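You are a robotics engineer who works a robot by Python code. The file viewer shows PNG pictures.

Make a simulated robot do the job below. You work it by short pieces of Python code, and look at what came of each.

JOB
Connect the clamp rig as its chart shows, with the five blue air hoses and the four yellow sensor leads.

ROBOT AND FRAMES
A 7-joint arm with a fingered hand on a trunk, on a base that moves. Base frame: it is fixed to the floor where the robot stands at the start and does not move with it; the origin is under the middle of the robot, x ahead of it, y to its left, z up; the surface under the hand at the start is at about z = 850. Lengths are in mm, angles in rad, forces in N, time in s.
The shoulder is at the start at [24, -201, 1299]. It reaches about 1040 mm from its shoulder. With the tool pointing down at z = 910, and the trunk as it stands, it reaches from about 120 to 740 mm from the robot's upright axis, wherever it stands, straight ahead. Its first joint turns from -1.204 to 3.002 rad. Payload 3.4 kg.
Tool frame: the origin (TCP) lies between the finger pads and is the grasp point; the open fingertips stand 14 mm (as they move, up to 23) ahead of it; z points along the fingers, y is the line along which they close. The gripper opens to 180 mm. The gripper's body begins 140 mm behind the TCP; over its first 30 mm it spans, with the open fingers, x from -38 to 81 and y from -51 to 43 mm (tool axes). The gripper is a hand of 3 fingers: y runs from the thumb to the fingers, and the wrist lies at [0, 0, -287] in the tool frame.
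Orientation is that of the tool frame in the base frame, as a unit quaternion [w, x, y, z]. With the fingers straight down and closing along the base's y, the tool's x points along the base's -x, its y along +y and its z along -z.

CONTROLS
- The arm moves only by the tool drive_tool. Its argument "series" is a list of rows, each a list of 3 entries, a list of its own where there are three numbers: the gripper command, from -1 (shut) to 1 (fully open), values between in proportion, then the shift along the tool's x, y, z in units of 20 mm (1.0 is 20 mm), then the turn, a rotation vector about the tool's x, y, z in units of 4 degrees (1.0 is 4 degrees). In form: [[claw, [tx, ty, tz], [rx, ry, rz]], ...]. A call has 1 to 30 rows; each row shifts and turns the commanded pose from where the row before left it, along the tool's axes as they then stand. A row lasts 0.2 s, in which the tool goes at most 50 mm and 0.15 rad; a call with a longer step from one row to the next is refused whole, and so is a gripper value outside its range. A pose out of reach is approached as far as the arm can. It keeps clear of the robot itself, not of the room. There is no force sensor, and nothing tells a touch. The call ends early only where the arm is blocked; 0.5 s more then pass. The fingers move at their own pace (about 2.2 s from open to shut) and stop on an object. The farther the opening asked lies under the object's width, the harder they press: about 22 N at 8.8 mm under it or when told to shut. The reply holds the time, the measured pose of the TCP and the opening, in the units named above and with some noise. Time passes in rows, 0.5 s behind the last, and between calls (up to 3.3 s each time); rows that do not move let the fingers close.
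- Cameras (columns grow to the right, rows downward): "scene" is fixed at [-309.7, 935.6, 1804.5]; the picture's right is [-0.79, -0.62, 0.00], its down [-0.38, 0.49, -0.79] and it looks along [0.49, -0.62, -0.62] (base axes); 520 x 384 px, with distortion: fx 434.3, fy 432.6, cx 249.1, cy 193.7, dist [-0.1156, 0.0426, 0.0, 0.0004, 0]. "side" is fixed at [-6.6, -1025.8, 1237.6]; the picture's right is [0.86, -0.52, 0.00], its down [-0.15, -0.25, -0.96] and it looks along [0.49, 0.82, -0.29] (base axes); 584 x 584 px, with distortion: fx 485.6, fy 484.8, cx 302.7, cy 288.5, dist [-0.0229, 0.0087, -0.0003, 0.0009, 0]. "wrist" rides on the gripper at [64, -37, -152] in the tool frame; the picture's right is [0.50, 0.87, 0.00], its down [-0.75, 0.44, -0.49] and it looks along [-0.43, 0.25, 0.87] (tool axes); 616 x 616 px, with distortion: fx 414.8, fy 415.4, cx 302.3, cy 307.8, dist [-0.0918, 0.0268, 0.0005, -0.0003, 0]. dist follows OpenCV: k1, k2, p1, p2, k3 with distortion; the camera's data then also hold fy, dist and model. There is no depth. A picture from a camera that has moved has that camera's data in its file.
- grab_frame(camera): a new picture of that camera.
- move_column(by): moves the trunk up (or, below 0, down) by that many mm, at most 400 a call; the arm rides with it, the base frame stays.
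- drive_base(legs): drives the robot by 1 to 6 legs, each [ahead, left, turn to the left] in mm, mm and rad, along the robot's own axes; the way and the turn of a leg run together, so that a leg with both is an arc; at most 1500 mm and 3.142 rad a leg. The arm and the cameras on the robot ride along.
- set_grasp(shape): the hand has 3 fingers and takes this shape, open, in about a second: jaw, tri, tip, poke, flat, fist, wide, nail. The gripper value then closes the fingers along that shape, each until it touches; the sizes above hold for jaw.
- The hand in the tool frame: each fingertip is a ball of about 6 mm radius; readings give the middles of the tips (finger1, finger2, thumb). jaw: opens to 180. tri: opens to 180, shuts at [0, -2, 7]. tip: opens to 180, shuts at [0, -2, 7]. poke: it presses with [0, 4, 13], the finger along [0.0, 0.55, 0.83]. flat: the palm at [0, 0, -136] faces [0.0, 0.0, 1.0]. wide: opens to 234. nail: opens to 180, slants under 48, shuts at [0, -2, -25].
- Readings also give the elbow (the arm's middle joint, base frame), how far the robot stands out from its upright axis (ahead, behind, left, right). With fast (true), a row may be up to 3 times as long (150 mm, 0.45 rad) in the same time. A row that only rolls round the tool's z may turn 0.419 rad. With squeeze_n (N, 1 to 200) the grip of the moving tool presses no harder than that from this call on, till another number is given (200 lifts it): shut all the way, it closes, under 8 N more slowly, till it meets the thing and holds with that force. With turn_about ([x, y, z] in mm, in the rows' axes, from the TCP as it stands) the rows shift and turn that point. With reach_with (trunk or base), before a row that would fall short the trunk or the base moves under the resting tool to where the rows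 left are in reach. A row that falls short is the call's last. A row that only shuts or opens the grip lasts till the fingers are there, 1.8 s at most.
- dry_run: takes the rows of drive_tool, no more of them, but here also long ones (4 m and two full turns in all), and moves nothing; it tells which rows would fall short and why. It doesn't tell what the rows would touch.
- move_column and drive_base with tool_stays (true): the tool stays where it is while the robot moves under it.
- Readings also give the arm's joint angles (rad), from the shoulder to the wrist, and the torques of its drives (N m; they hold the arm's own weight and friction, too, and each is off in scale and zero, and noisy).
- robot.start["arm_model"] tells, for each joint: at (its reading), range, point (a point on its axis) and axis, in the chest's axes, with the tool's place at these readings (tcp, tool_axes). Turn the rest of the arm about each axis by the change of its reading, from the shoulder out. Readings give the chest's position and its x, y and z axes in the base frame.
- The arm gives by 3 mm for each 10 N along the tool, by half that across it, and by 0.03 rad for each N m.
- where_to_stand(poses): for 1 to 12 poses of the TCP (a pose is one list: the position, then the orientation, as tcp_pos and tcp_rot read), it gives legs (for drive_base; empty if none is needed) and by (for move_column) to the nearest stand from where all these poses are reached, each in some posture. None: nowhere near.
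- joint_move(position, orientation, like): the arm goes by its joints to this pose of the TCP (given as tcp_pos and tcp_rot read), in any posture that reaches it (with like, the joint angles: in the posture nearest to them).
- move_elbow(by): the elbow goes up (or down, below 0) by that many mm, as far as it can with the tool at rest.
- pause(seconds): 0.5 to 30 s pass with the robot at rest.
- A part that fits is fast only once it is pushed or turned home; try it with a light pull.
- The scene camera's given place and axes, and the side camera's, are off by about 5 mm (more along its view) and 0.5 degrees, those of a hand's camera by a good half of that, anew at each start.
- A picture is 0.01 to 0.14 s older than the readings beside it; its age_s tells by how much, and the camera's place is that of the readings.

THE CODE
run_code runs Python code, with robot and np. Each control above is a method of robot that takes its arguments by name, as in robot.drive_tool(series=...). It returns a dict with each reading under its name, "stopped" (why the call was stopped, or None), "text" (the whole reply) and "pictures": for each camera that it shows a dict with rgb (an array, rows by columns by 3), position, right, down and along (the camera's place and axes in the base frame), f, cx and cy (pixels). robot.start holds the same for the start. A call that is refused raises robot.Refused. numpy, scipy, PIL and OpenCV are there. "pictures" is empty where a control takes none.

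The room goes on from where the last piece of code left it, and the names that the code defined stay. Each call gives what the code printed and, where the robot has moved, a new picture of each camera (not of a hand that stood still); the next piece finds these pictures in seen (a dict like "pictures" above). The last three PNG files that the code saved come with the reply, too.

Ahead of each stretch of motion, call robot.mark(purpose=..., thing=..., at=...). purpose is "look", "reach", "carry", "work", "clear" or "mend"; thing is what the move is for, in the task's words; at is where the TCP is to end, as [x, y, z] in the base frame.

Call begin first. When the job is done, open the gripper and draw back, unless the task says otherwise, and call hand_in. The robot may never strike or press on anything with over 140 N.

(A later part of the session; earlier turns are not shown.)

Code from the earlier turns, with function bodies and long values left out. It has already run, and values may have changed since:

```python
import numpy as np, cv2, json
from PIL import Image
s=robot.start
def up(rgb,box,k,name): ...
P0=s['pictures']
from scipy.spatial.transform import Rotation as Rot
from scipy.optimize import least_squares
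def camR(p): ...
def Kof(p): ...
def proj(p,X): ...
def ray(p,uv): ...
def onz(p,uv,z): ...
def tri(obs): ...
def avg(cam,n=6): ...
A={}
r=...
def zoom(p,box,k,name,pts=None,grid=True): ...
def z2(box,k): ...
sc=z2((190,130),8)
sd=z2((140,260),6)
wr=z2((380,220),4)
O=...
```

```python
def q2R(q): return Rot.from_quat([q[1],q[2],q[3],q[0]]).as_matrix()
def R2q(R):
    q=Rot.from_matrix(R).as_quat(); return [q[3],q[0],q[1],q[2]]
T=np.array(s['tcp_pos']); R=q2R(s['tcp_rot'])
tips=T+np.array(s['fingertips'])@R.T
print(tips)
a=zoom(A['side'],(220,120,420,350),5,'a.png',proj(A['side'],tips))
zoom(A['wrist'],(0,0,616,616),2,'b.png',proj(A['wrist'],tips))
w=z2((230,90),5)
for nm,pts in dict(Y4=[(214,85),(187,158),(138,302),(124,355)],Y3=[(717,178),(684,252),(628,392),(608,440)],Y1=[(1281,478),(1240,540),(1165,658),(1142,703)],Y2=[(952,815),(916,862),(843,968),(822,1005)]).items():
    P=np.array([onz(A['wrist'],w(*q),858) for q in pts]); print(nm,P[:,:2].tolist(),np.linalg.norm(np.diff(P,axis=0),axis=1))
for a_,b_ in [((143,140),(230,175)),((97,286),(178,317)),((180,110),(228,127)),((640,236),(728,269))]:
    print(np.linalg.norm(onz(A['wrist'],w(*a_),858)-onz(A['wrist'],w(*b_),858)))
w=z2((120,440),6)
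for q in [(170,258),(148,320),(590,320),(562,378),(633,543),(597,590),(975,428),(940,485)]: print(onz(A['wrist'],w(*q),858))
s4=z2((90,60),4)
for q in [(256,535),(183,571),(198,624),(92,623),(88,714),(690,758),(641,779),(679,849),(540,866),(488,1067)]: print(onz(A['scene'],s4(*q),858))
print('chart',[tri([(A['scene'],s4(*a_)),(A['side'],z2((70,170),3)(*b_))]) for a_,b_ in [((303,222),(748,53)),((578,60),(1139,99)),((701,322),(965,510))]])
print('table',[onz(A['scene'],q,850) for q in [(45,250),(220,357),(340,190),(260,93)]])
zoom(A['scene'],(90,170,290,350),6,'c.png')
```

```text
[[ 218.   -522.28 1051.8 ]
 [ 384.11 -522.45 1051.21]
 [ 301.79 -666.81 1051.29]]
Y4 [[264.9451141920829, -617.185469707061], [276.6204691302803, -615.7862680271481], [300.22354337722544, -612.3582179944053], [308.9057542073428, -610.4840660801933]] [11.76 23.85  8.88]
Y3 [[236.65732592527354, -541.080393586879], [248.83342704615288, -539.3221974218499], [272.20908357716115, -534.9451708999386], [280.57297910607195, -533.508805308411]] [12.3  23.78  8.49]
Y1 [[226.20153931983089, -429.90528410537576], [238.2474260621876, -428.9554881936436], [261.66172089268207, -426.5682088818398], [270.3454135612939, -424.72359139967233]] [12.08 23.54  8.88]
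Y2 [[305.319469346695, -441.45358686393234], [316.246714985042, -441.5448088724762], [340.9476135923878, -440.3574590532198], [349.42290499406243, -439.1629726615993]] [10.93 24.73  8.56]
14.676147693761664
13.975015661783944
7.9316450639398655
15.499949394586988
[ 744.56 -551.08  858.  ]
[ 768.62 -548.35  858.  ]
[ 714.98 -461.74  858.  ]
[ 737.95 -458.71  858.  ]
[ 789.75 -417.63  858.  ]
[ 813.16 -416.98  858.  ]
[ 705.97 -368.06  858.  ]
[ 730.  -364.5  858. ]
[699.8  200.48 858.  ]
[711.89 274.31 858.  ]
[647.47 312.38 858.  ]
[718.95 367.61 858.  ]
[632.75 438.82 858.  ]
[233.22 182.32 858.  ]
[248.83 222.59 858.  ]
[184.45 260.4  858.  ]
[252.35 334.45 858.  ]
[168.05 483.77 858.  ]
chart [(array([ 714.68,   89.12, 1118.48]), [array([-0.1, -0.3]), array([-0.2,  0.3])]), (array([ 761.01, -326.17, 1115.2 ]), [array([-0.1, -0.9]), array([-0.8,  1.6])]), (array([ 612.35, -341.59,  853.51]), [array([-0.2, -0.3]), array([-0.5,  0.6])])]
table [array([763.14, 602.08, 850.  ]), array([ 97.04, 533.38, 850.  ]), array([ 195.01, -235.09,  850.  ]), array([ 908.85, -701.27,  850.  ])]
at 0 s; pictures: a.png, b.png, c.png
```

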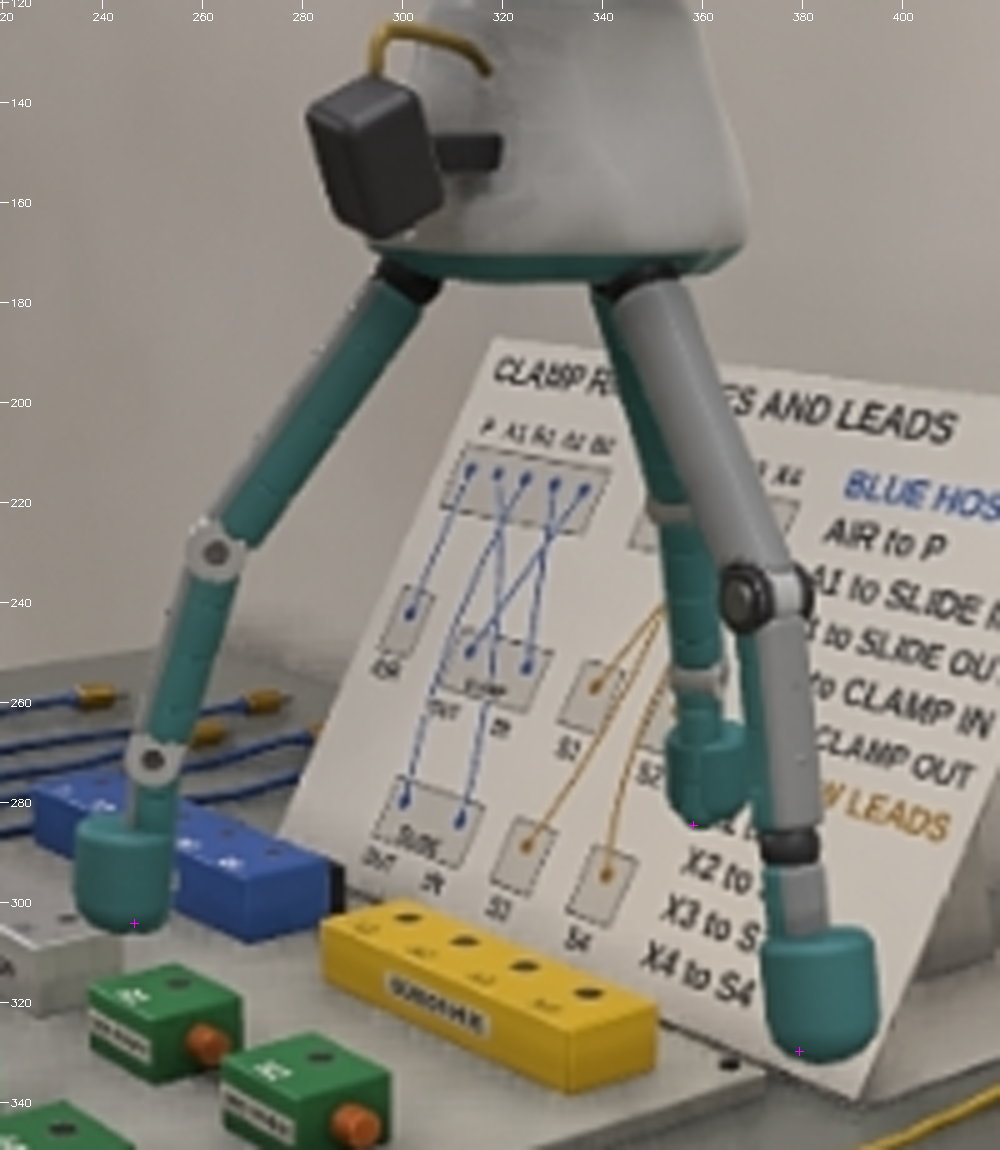

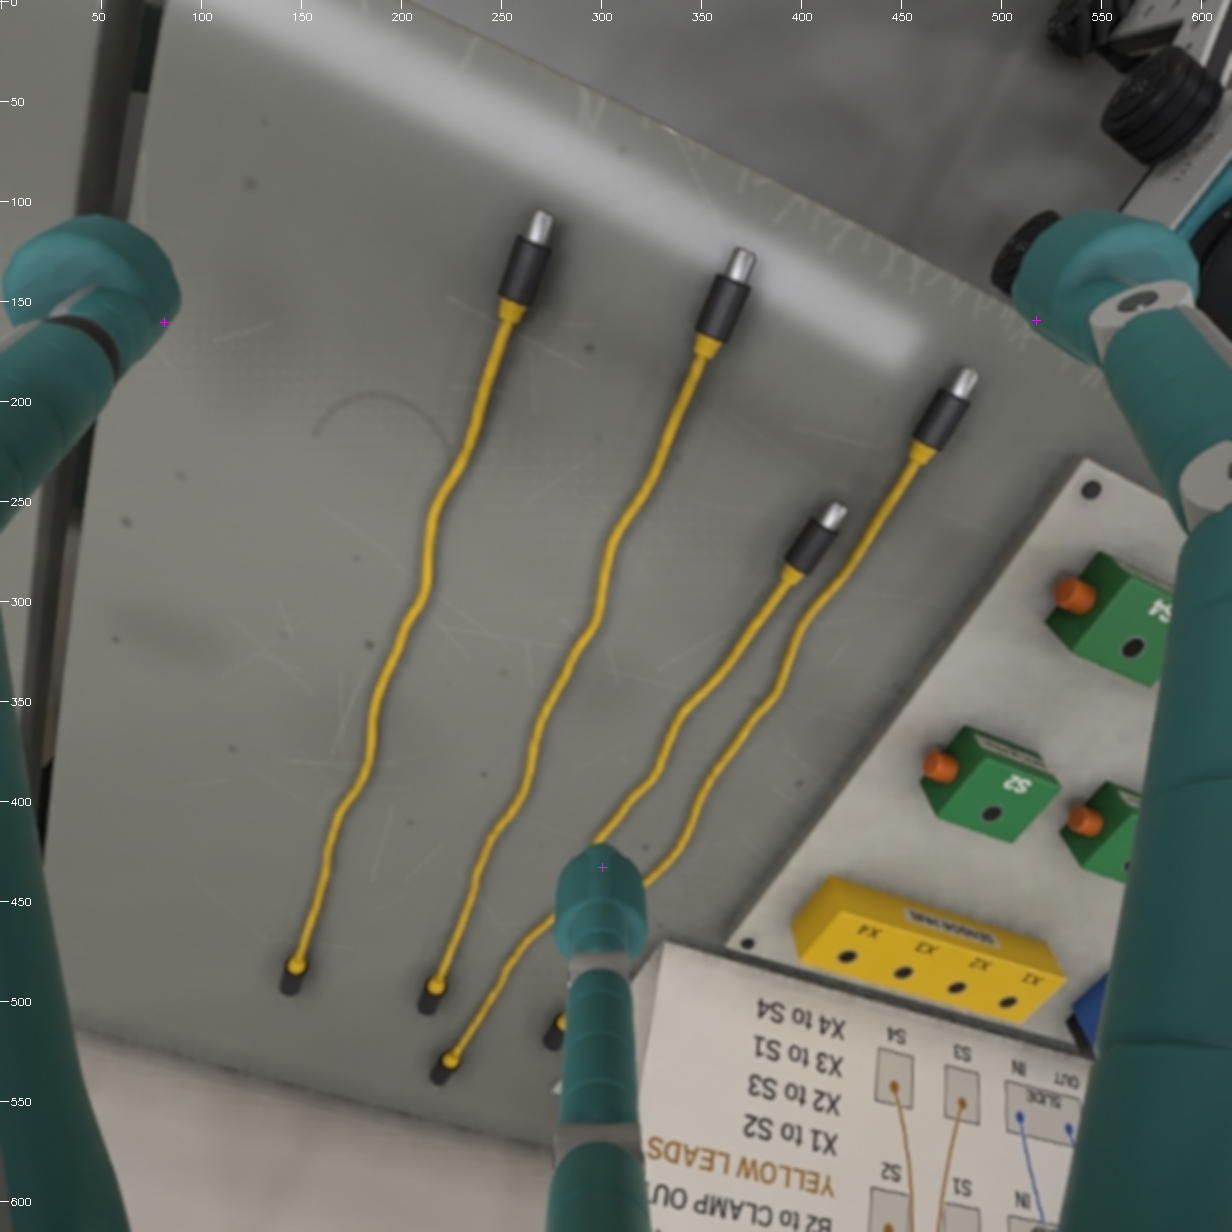

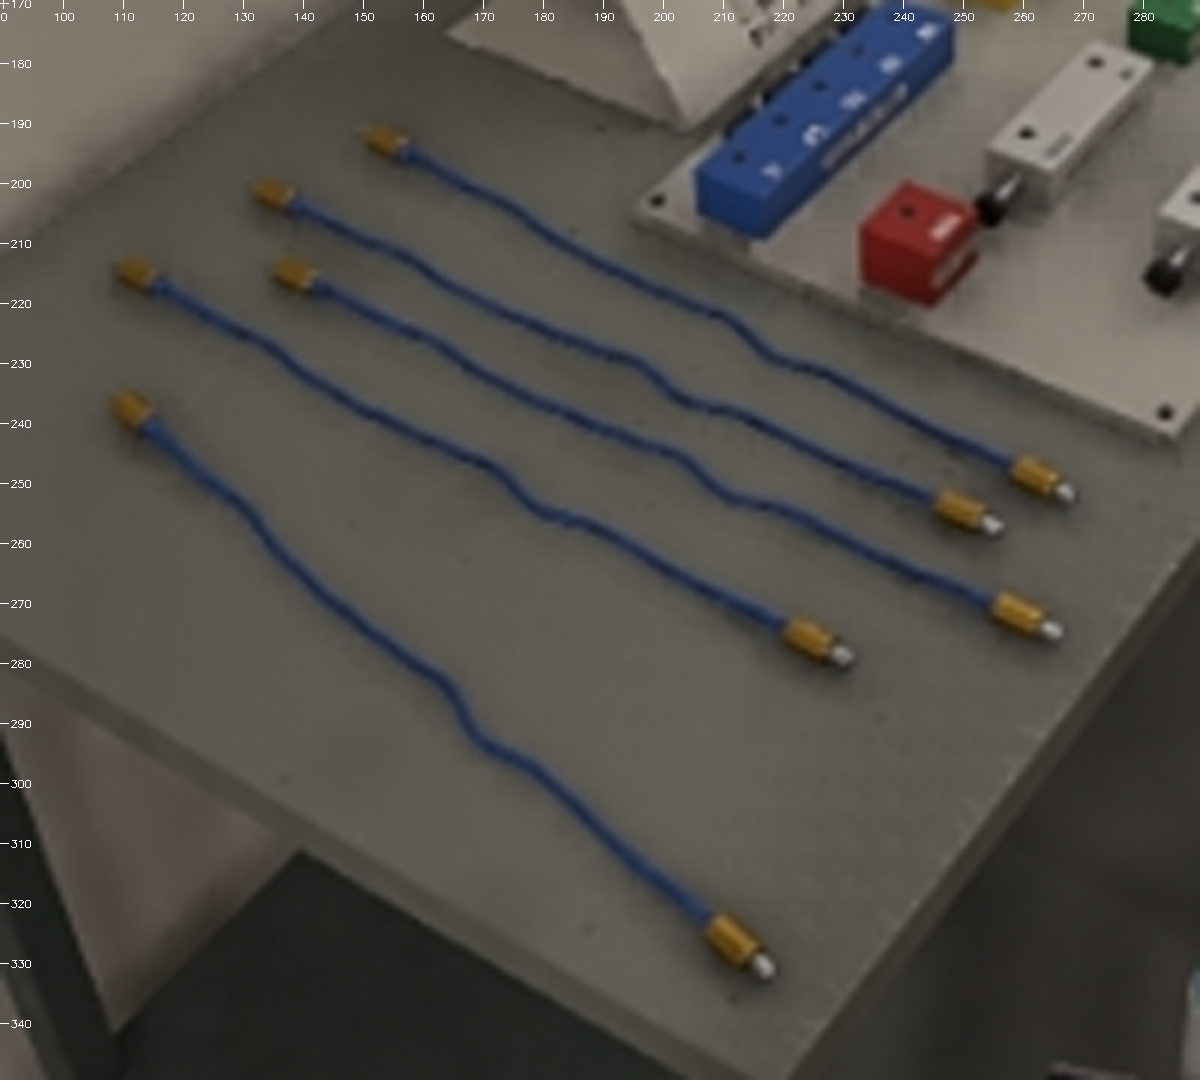

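```python
CP=np.array([64,-37,-152.])
CR=R.T@camR(A['wrist']); print(CR.T, R.T@(A['wrist']['position']-T))
def toolcam(p):
    q=dict(p); q['position']=CP; q['right'],q['down'],q['along']=CR.T; return q
wc=toolcam(A['wrist'])
def draw(im,p,box,k,X,col=(255,0,255),closed=False):
    uv=proj(p,X); q=np.round(((uv-box[:2]+.5)*k-.5)*16).astype(np.int32)
    cv2.polylines(im,[q],closed,col,1,cv2.LINE_AA,4)
th=np.linspace(0,2*np.pi,40)
ims=[]
for box,ang in [((0,90,130,220),-90),((486,90,616,220),30),((235,400,365,530),150)]:
    im=zoom(A['wrist'],box,4,None)
    u=np.array([np.cos(np.radians(ang)),np.sin(np.radians(ang)),0])
    for z,col in[(-12,(255,0,0)),(7,(255,255,0))]:
        draw(im,wc,np.array(box),4,96*u+np.c_[6*np.cos(th),6*np.sin(th),z+0*th],col)
    draw(im,wc,np.array(box),4,101*u+np.c_[11*np.cos(th),11*np.sin(th),-12+0*th],(255,255,255))
    ims.append(im)
Image.fromarray(np.hstack(ims)).save('a.png')
def gam(p,g=0.6):
    q=dict(p); q['rgb']=(255*(p['rgb']/255.)**g).astype(np.uint8); return q
Image.fromarray(np.hstack([zoom(gam(A['side']),b,10,None) for b in [(225,265,270,335),(345,240,405,310),(360,275,405,345)]])).save('b.png')
Image.fromarray(np.hstack([zoom(gam(A['wrist']),b,5,None) for b in [(0,90,100,220),(496,90,606,220),(265,400,335,530)]])).save('c.png')
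```

```text
[[ 0.5   0.87 -0.  ]
 [-0.76  0.43 -0.49]
 [-0.43  0.25  0.87]] [  64.97  -37.18 -154.53]
at 0 s; pictures: a.png, b.png, c.png
```

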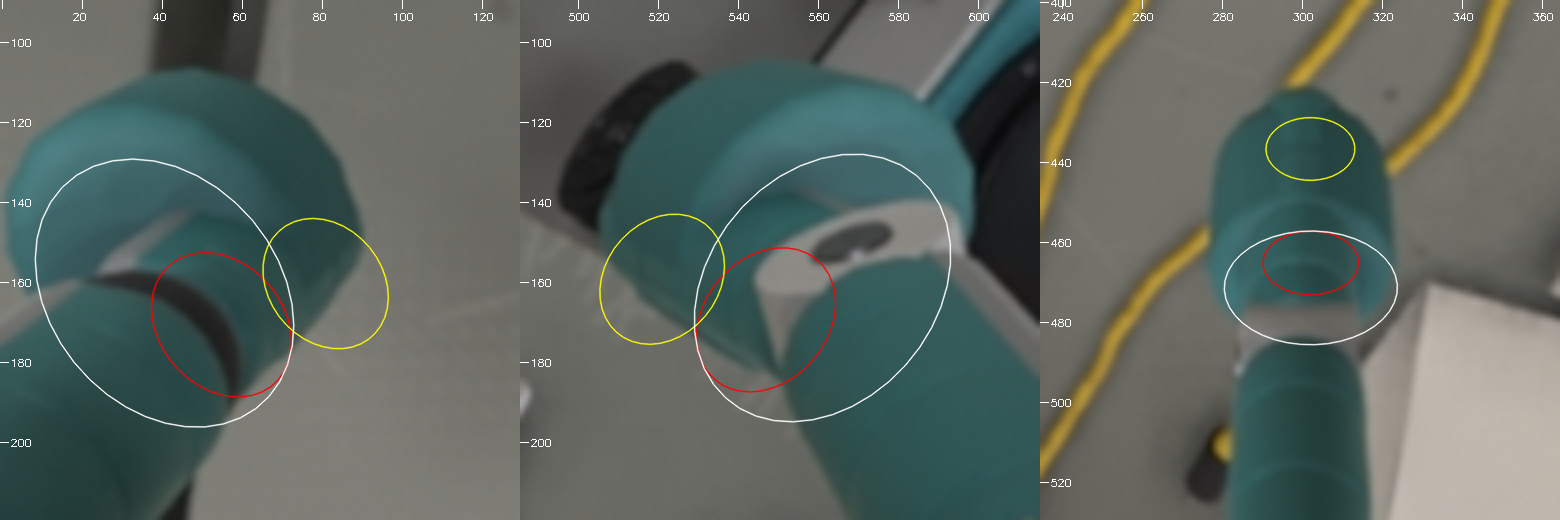

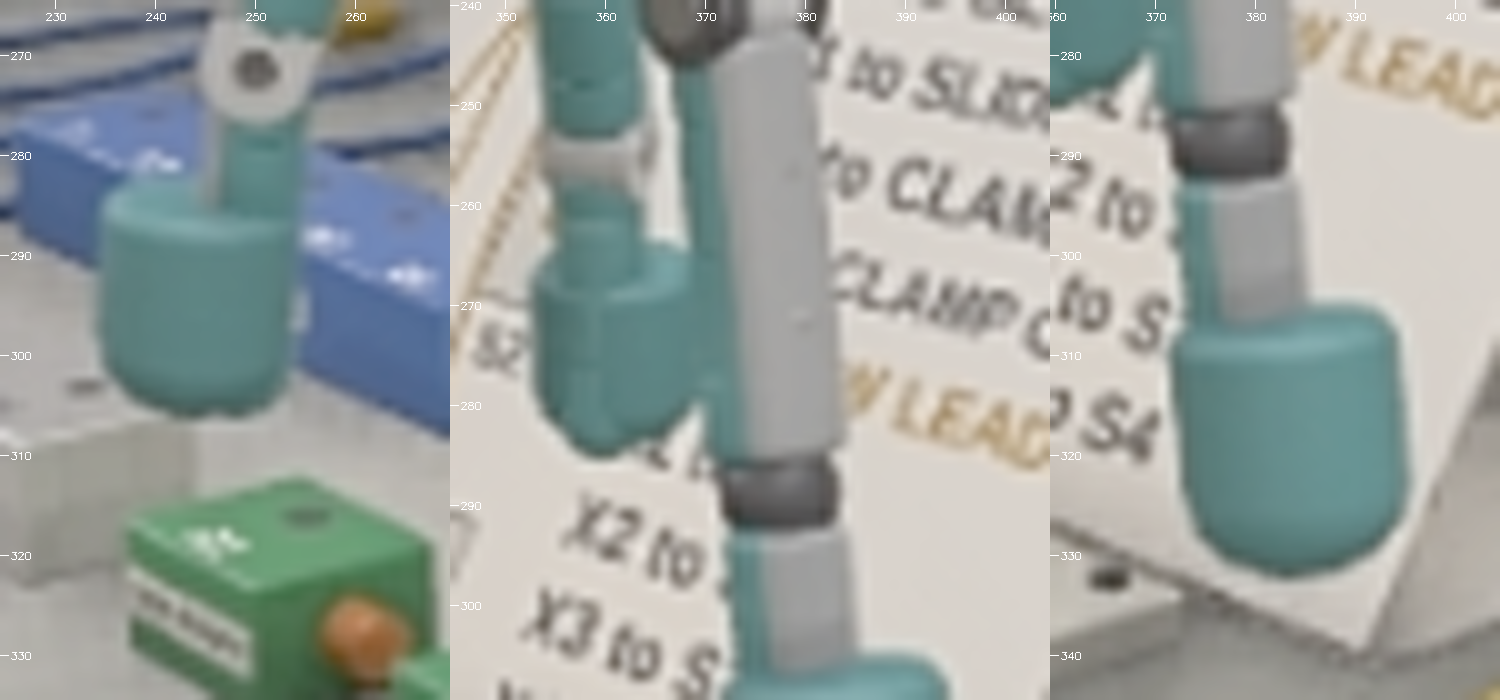

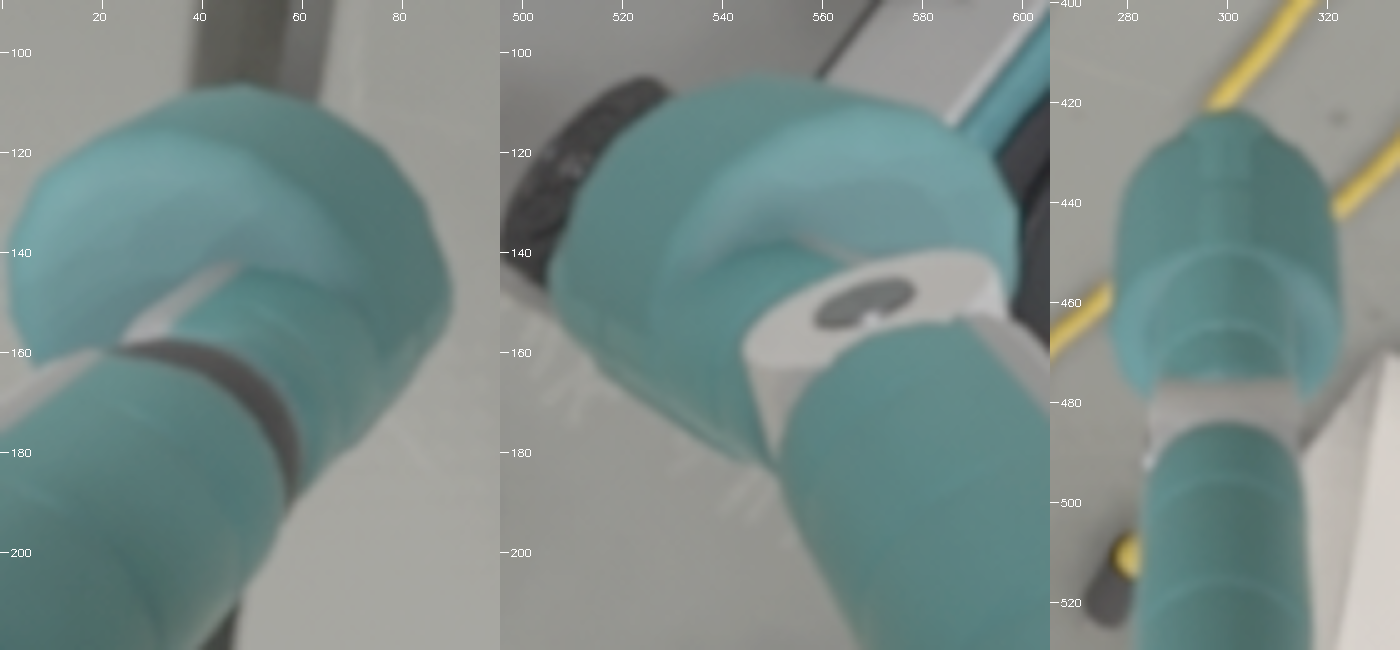

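```python
AM=s['arm_model']; q0=np.array(AM['at']); JP=np.array(AM['point']); JA=np.array(AM['axis']); JA/=np.linalg.norm(JA,axis=1,keepdims=True)
JR=np.array(AM['range'])
def orth(M):
    u,_,vt=np.linalg.svd(np.array(M,float)); return u@vt
TR0=orth(np.array(AM['tool_axes']).T); TP0=np.array(AM['tcp'])
def fk(q,rd,full=False):
    Rm=np.eye(3); t=np.zeros(3); pts=[]
    for i in range(7):
        pts.append(Rm@JP[i]+t)
        Ri=Rot.from_rotvec(JA[i]*(q[i]-q0[i])).as_matrix()
        t=t+Rm@(JP[i]-Ri@JP[i]); Rm=Rm@Ri
    C=orth(np.array(rd['chest axes']).T); c=np.array(rd['chest position'])
    P=C@(Rm@TP0+t)+c; Rt=C@Rm@TR0
    return (P,Rt,np.array(pts)@C.T+c) if full else (P,Rt)
print(fk(s['joint angles'],s,True))
def ik(P,Rt,qs,rd,w=0.5):
    qs=np.array(qs,float)
    def f(q):
        p,r=fk(q,rd); return np.r_[p-P,300*Rot.from_matrix(r@Rt.T).as_rotvec(),w*(q-qs)]
    o=least_squares(f,np.clip(qs,JR[:,0]+.011,JR[:,1]-.011),bounds=(JR[:,0]+.01,JR[:,1]-.01))
    return o.x,np.linalg.norm(o.fun[:6])
def Rz(a): return Rot.from_euler('z',a,degrees=True).as_matrix()
def Rx(a): return Rot.from_euler('x',a,degrees=True).as_matrix()
# grip frame g: the top finger lies on -y_g, the two pinching fingers on +-x_g.  tool = g @ G[top].T
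G={'thumb':np.eye(3),'f1':Rz(120)}      # columns: g axes in the tool frame
def gripR(az,el,top):
    "tool orientation: fingers point along azimuth az, el degrees below the horizontal, finger `top` uppermost"
    a,e=np.radians(az),np.radians(el)
    z=np.array([np.cos(a)*np.cos(e),np.sin(a)*np.cos(e),-np.sin(e)])
    y=-np.array([np.cos(a)*np.sin(e),np.sin(a)*np.sin(e),np.cos(e)])
    return np.stack([np.cross(y,z),y,z],1)@G[top].T
print(G['f1']@[0,-1,0])
q=s['joint angles']
for nm,P,az,el,top in [('Y1n',(250,-428,865),186,40,'f1'),('S4',(293,-284,915),186,72,'f1'),('Y1f',(590,-385,865),8,40,'thumb'),('X4',(532,-267,915),8,72,'thumb'),('Y1f',(590,-385,865),8,40,'f1'),('X4',(532,-267,915),8,72,'f1'),('Y4n',(288,-614,865),188,40,'f1')]:
    Rt=gripR(az,el,top); qq,e=ik(np.array(P),Rt,s['joint angles'],s); print(nm,top,qq,round(e,2),'elbow',fk(qq,s,True)[2][3],'cam',Rt@CP)
```

```text
(array([ 299.04, -564.27, 1064.32]), array([[-1.  , -0.  , -0.  ],
       [-0.  ,  1.  , -0.01],
       [ 0.  , -0.01, -1.  ]]), array([[  23.32, -127.1 , 1300.16],
       [  23.32, -202.01, 1300.06],
       [ -10.14, -310.72, 1320.14],
       [ -57.4 , -573.8 , 1366.42],
       [  54.08, -612.75, 1365.41],
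       [ 299.02, -562.19, 1351.57],
       [ 299.04, -562.56, 1296.56]]))
[0.87 0.5  0.  ]
Y1n f1 [ 0.94  1.16 -1.39  1.46 -1.6   1.99  1.27] 0.0 elbow [ 173.15 -542.1  1195.01] cam [ 98.89 -54.   125.99]
S4 f1 [ 1.01  1.23 -1.25  2.05 -1.64  1.7   1.75] 0.0 elbow [ 161.96 -554.1  1222.88] cam [ 18.48 -62.45 155.97]
Y1f thumb [ 0.82  1.37 -1.27  1.81 -2.5   0.41  0.85] 0.0 elbow [ 106.53 -573.17 1233.27] cam [-82.85 -76.27 126.05]
X4 thumb [ 1.12  1.13 -1.25  1.87 -1.97  1.26  0.61] 0.0 elbow [ 199.05 -537.13 1222.82] cam [ -2.76 -65.02 155.99]
Y1f f1 [ 0.67  1.37 -1.42  1.9  -0.13 -0.42  2.61] 0.0 elbow [  93.04 -572.93 1218.22] cam [-100.71   50.52  125.99]
X4 f1 [ 1.22  1.17 -1.55  2.22  1.   -1.23  2.05] 0.01 elbow [ 192.7  -543.24 1236.62] cam [-20.65  61.77 155.97]
Y4n f1 [ 1.06  1.14 -1.44  0.93 -1.84  1.98  0.67] 0.0 elbow [ 189.26 -538.52 1208.55] cam [100.71 -50.52 125.99]
at 0 s; pictures: none, as the robot has not moved
```

```python
from scipy.spatial.transform import Slerp
cur=dict(s); LOG=[]; SHOTS=[]
def pose(rd=None):
    rd=rd or cur; return np.array(rd['tcp_pos'],float),q2R(rd['tcp_rot'])
def claw(o): return float(np.clip(o/90.-1,-1,1))
def mkrows(wps,op,start=None,v=42.,w=0.13,blend=40.,ease=(.4,.8),easeo=(.3,.65)):
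    """wps: [(P,R)], op: opening in mm, or a function of the share of the way"""
    P0_,R0_=start or pose(); Ps=[P0_]+[np.array(a[0],float) for a in wps]; Rs=[R0_]+[a[1] for a in wps]
    n=len(wps); sl=Slerp(np.arange(n+1),Rot.from_matrix(np.array(Rs))); Ps=np.array(Ps)
    L=np.linalg.norm(np.diff(Ps,axis=0),axis=1)+1e-6
    lin=lambda u:np.stack([np.interp(u,np.arange(n+1),Ps[:,i]) for i in range(3)],-1)
    U=np.linspace(0,n,200*n+1); D=lin(U); RR=sl(U).as_matrix()
    bl=np.broadcast_to(blend,(max(n-1,1),))
    for i in range(1,n):
        a=min(.5,bl[i-1]/L[i-1]); b=min(.5,bl[i-1]/L[i]); m=(U>i-a)&(U<i+b)
        if m.sum()>2:
            t=np.where(U[m]<i,(U[m]-(i-a))/a*.5,.5+(U[m]-i)/b*.5)[:,None]
            D[m]=(1-t)**2*lin(i-a)+2*t*(1-t)*Ps[i]+t**2*lin(i+b)
            Ri=Rot.from_matrix(Rs[i]); ra=(Ri.inv()*sl(i-a)).as_rotvec(); rb=(Ri.inv()*sl(i+b)).as_rotvec()
            RR[m]=(Ri*Rot.from_rotvec((1-t)**2*ra+t**2*rb)).as_matrix()
    rr=Rot.from_matrix(RR); dth=(rr[:-1].inv()*rr[1:]).magnitude()
    vv=np.broadcast_to(v,(n,))[np.minimum(U[:-1].astype(int),n-1)]
    S=np.r_[0,np.cumsum(np.maximum(np.linalg.norm(np.diff(D,axis=0),axis=1)/vv,dth/w)+1e-9)]
    N=1
    while True:
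        sp=np.ones(N)
        for i,e in enumerate(ease):
            if i<N: sp[i]=min(sp[i],e)
        for i,e in enumerate(easeo):
            if i<N: sp[-1-i]=min(sp[-1-i],e)
        if sp.sum()>=S[-1]: break
        N+=1
    sk=np.cumsum(sp)/sp.sum()*S[-1]; rows=[]; p,r=P0_,R0_; path=[]
    for j,x in enumerate(sk):
        pj=np.array([np.interp(x,S,D[:,i]) for i in range(3)]); idx=np.interp(x,S,np.arange(len(S)))
        rj=Slerp(np.arange(len(S)),rr)(min(idx,len(S)-1)).as_matrix()
        o=op((j+1)/N) if callable(op) else op
        rows.append([claw(o),(r.T@(pj-p)/20).tolist(),(np.degrees(Rot.from_matrix(r.T@rj).as_rotvec())/4).tolist()]); p,r=pj,rj; path.append((p,r))
    mkrows.path=path
    return rows
def show(r):
    print('t',r['time_s'],'stopped',r['stopped'],'tcp',r['tcp_pos'],r['tcp_rot'],'open',r['opening'],'tips',r['fingertips'])
    print('   q',r['joint angles'],'tq',r['joint torques'],'elbow',r['elbow'],'chest',r['chest position'])
def drive(rows,**kw):
    global cur
    for i in range(0,len(rows),30):
        r=robot.drive_tool(series=rows[i:i+30],**kw); cur=r; LOG.append({k:v for k,v in r.items() if k!='pictures'}); show(r)
        if r['stopped']: print(r['text']); break
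    return r
def shot(tag,n=4,cams=('wrist',)):
    d=dict(tag=tag,rd={k:v for k,v in cur.items() if k!='pictures'})
    for c in cams: d[c]=avg(c,n)[0]
    SHOTS.append(d); return d
SHOTS.append(dict(tag='start',rd={k:v for k,v in s.items() if k!='pictures'},**A))
Rg=gripR(186,42,'f1'); Pg=np.array([255,-427,862.]); Ppre=Pg-Rg[:,2]*75+[0,0,15]
rows=mkrows([(Ppre,Rg),(Pg,Rg)],70); print(len(rows),Ppre)
r=robot.dry_run(series=rows); print(r['text'])
```

```text
12 [ 310.43 -421.17  927.18]
every row is in reach
fingertips at the last pose, as now bent (base frame): [[185.0, -433.0, 931.0], [272.0, -340.0, 824.0], [289.0, -506.0, 824.0]]
at 0 s; pictures: scene, wrist, side
```

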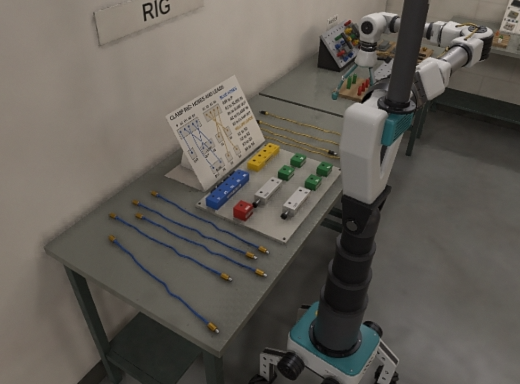

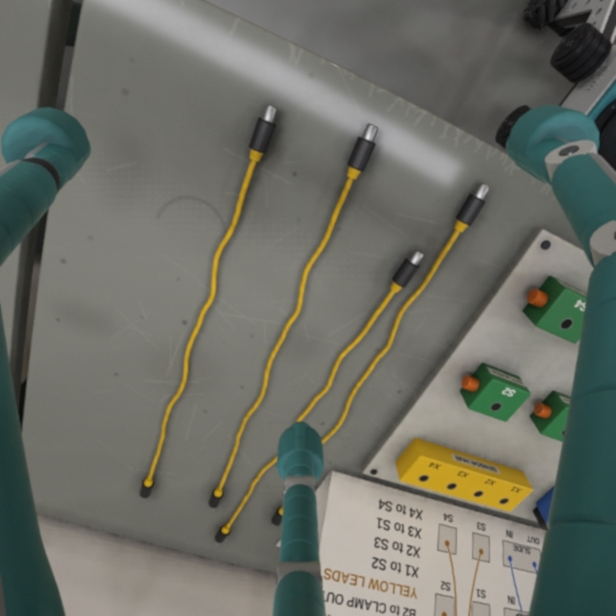

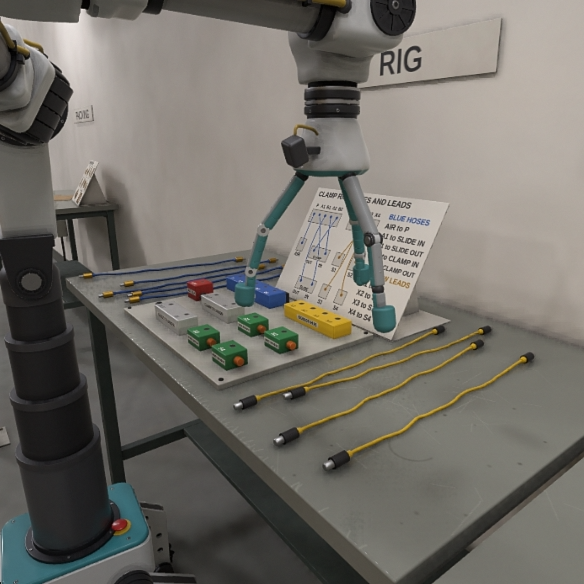

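```python
robot.mark(purpose="reach",thing="near plug of the first yellow sensor lead",at=Pg.tolist())
r=drive(mkrows([(Ppre,Rg)],70))
print(R2q(Rg),Ppre)
d=shot('Y1n_pre',4,('wrist','side','scene'))
T,R=pose(); print(R.T@(d['wrist']['position']-T),(R.T@camR(d['wrist'])).T)
zoom(d['wrist'],(0,0,616,616),2,'a.png',proj(d['wrist'],T+np.array(cur['fingertips'])@R.T))
zoom(d['side'],(200,220,440,460),5,'b.png',proj(d['side'],T+np.array(cur['fingertips'])@R.T))
```

```text
t 3.3 stopped None tcp [309.1, -419.7, 929.1] [-0.396, -0.281, 0.87, 0.086] open 69.1 tips [[35.8, 19.9, 8.0], [-35.8, 20.5, 8.0], [-0.5, -40.5, 8.6]]
   q [1.319, 1.119, -1.691, 1.433, -1.454, 2.014, 1.29] tq [16.93, 5.29, 9.1, 2.02, 0.88, 0.47, 0.18] elbow [213.7, -531.0, 1242.1] chest [5.9, -7.1, 1299.2]
[np.float64(-0.39784847155511627), np.float64(-0.2823010715456023), np.float64(0.8688333604228339), np.float64(0.08456530317942906)] [ 310.43 -421.17  927.18]
[  64.19  -37.09 -152.74] [[ 0.5   0.87 -0.  ]
 [-0.76  0.43 -0.49]
 [-0.42  0.25  0.87]]
at 3 s; pictures: scene, wrist, side, a.png, b.png
```

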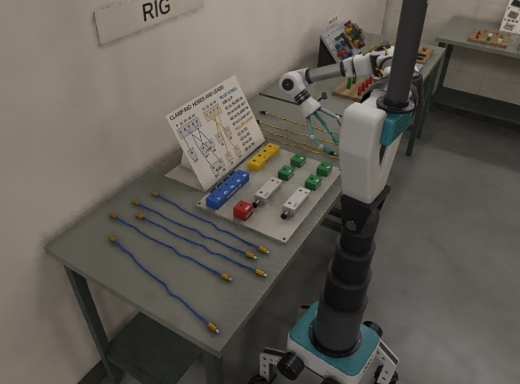

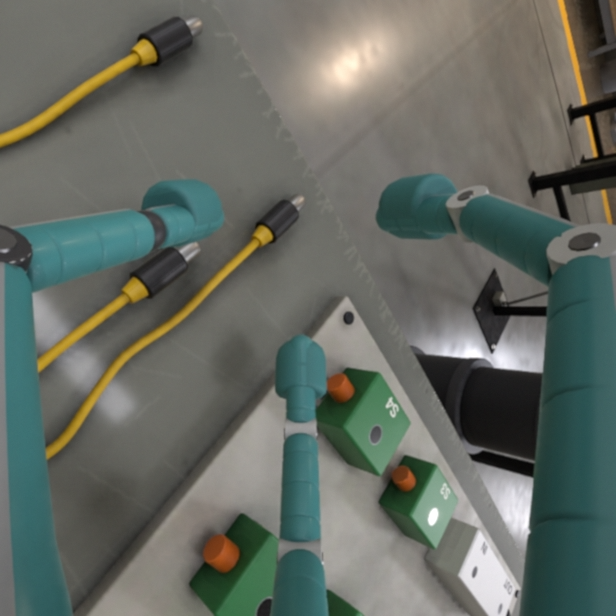

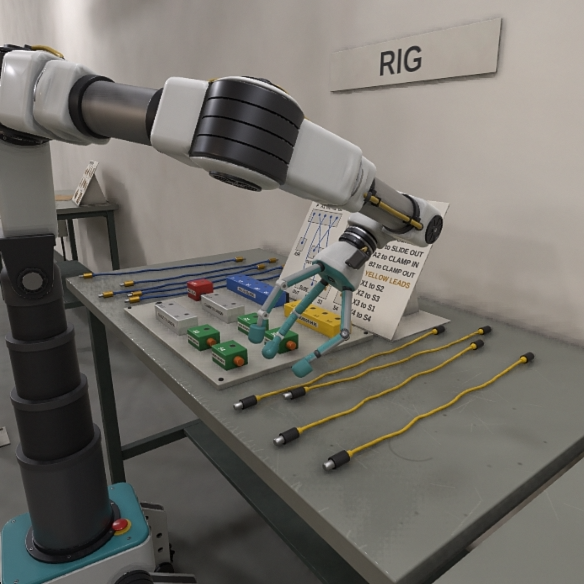

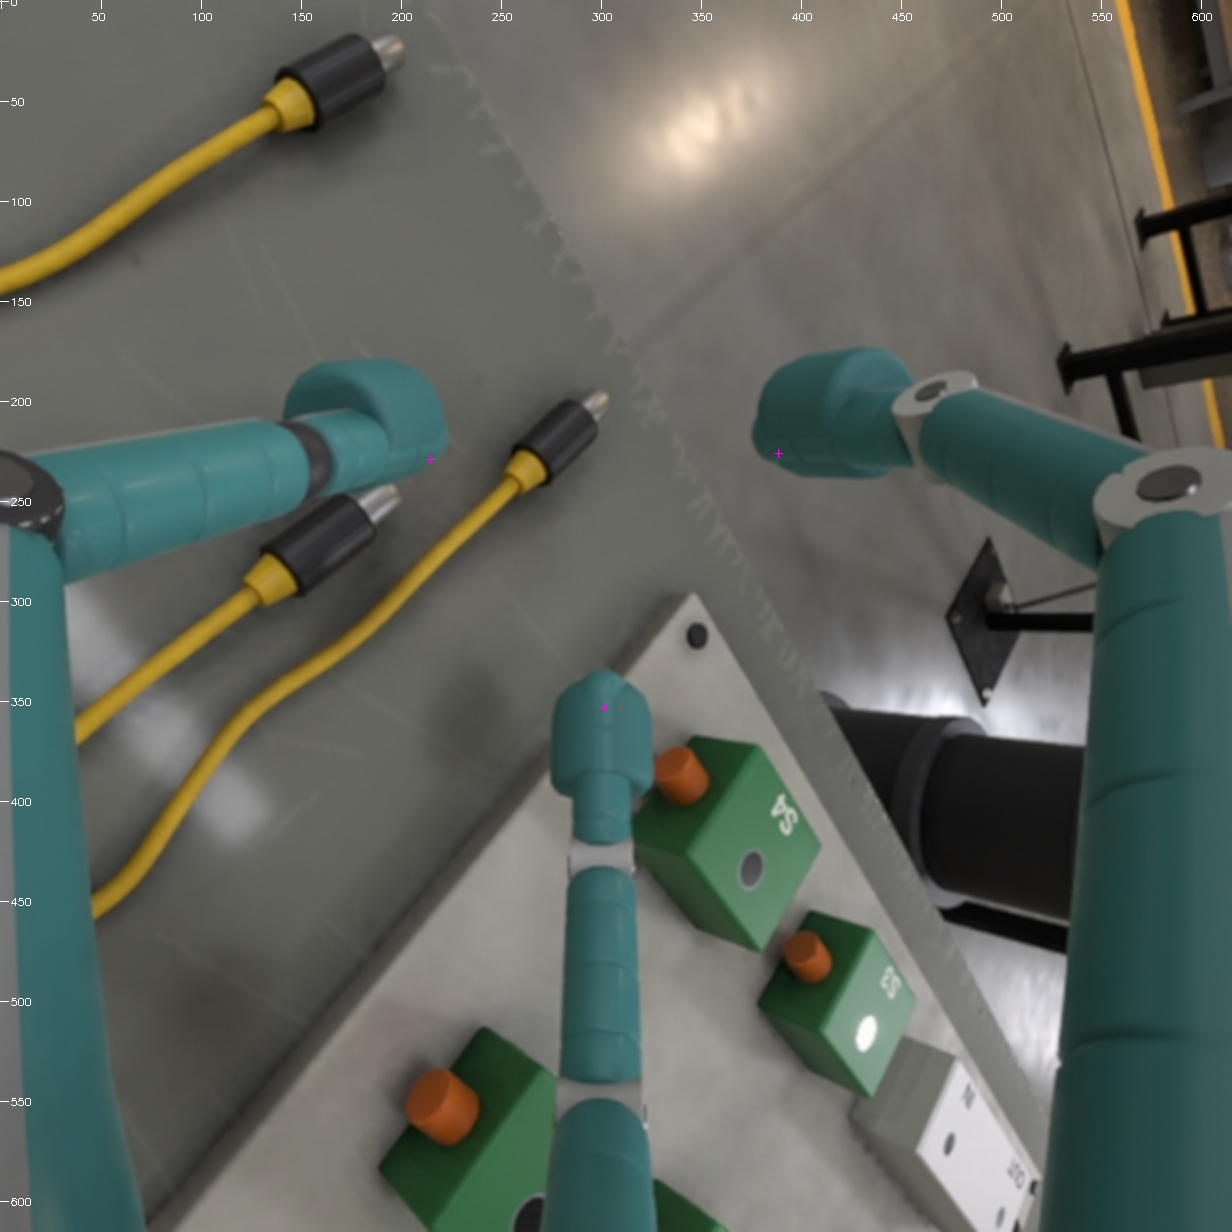

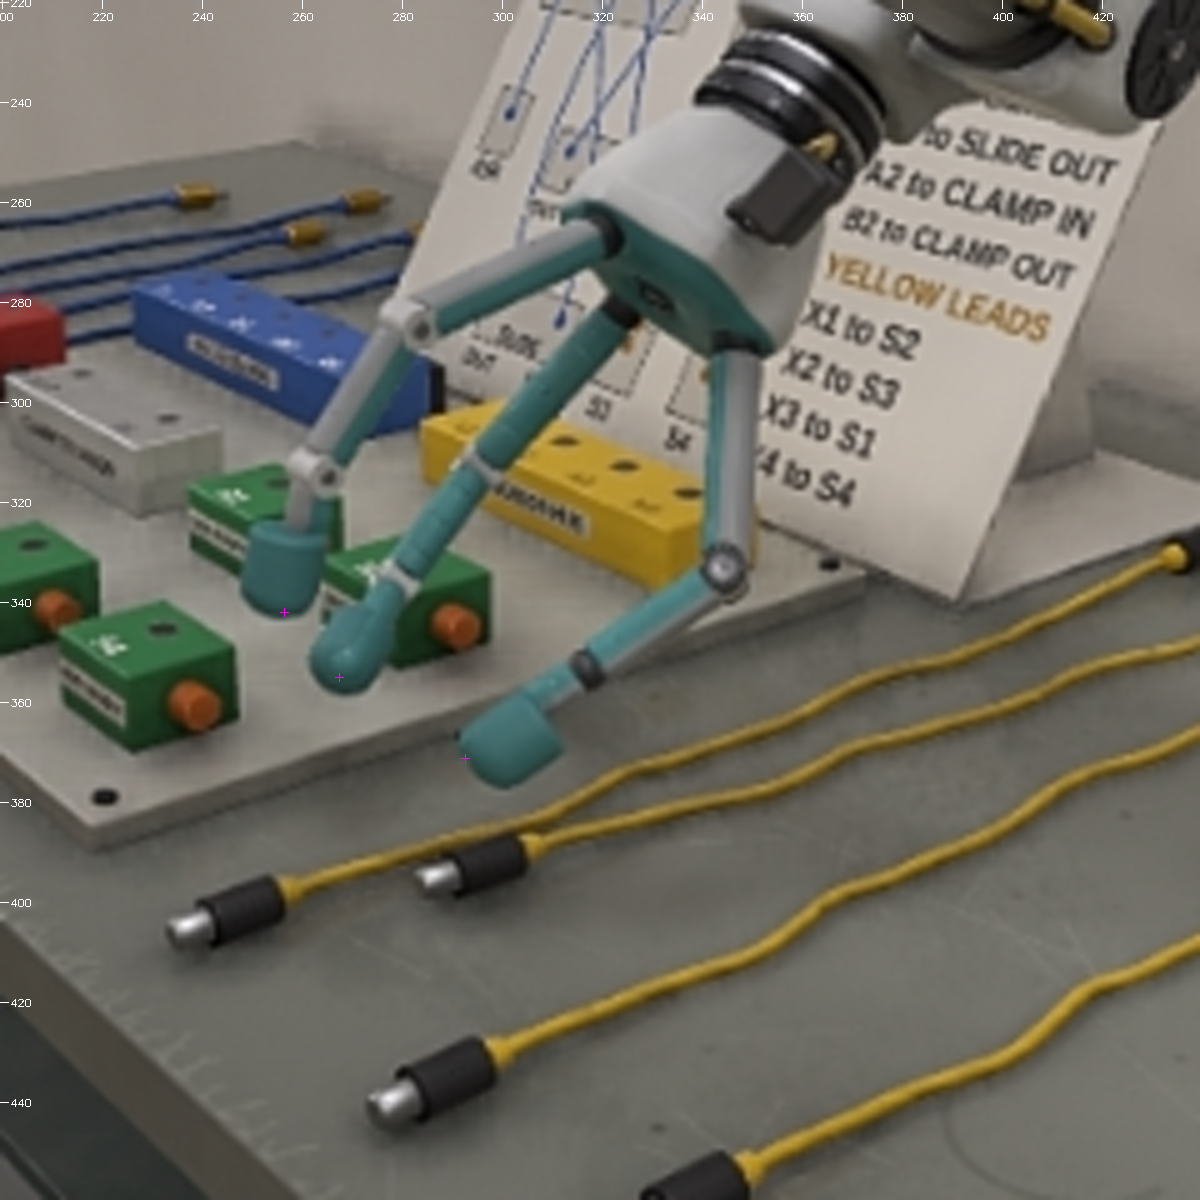

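```python
for i in range(4):
    r=robot.pause(seconds=0.5); p=robot.grab_frame(camera='wrist')['pictures']['wrist']
    print(r['time_s'],r['tcp_pos'],r['tcp_rot'],r['opening'],r['fingertips'],p['position'],np.round(p['along']*1000,1),np.round(p['right']*1000,1),r['joint angles'],r['joint torques'])
    LOG.append(r)
p=d['wrist']; print(p['position'],np.round(p['along']*1000,1),np.round(p['right']*1000,1))
zoom(d['wrist'],(110,170,330,320),6,'a.png')
zoom(d['wrist'],(260,290,530,616),4,'b.png')
zoom(d['wrist'],(370,160,616,300),6,'c.png')
```

```text
3.8 [308.9, -419.6, 929.1] [-0.396, -0.281, 0.87, 0.086] 69.1 [[35.8, 19.9, 8.0], [-35.8, 20.5, 8.0], [-0.5, -40.5, 8.6]] [ 403.3 -475.1 1058.9] [-521.4  377.4 -765.3] [-626.1  440.2  643.6] [1.319, 1.119, -1.691, 1.433, -1.452, 2.014, 1.29] [17.0, 4.37, 8.93, 1.86, 0.74, 0.59, 0.14]
4.3 [309.0, -419.6, 929.1] [-0.396, -0.281, 0.87, 0.086] 69.1 [[35.8, 19.9, 8.0], [-35.8, 20.5, 8.0], [-0.5, -40.5, 8.6]] [ 403.3 -475.1 1058.9] [-521.4  377.4 -765.3] [-626.1  440.2  643.7] [1.319, 1.119, -1.691, 1.433, -1.452, 2.014, 1.29] [17.15, 4.29, 9.1, 1.75, 0.71, 0.54, 0.16]
4.8 [309.0, -419.6, 929.1] [-0.396, -0.281, 0.87, 0.086] 69.1 [[35.8, 19.9, 8.0], [-35.8, 20.5, 8.0], [-0.5, -40.5, 8.6]] [ 403.3 -475.  1059. ] [-521.4  377.3 -765.3] [-626.2  440.2  643.6] [1.319, 1.119, -1.691, 1.433, -1.452, 2.014, 1.29] [16.82, 4.51, 8.7, 1.88, 0.73, 0.52, 0.08]
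5.3 [309.0, -419.5, 929.1] [-0.396, -0.281, 0.87, 0.086] 69.1 [[35.8, 19.9, 8.0], [-35.8, 20.5, 8.0], [-0.5, -40.5, 8.6]] [ 403.4 -475.  1059. ] [-521.4  377.3 -765.3] [-626.2  440.1  643.6] [1.319, 1.119, -1.691, 1.433, -1.452, 2.014, 1.29] [16.75, 4.64, 9.06, 1.76, 0.75, 0.52, 0.1]
[ 403.4 -475.  1059. ] [-521.3  376.7 -765.7] [-626.6  440.2  643.2]
at 5 s; pictures: scene, wrist, side, a.png, b.png, c.png
```

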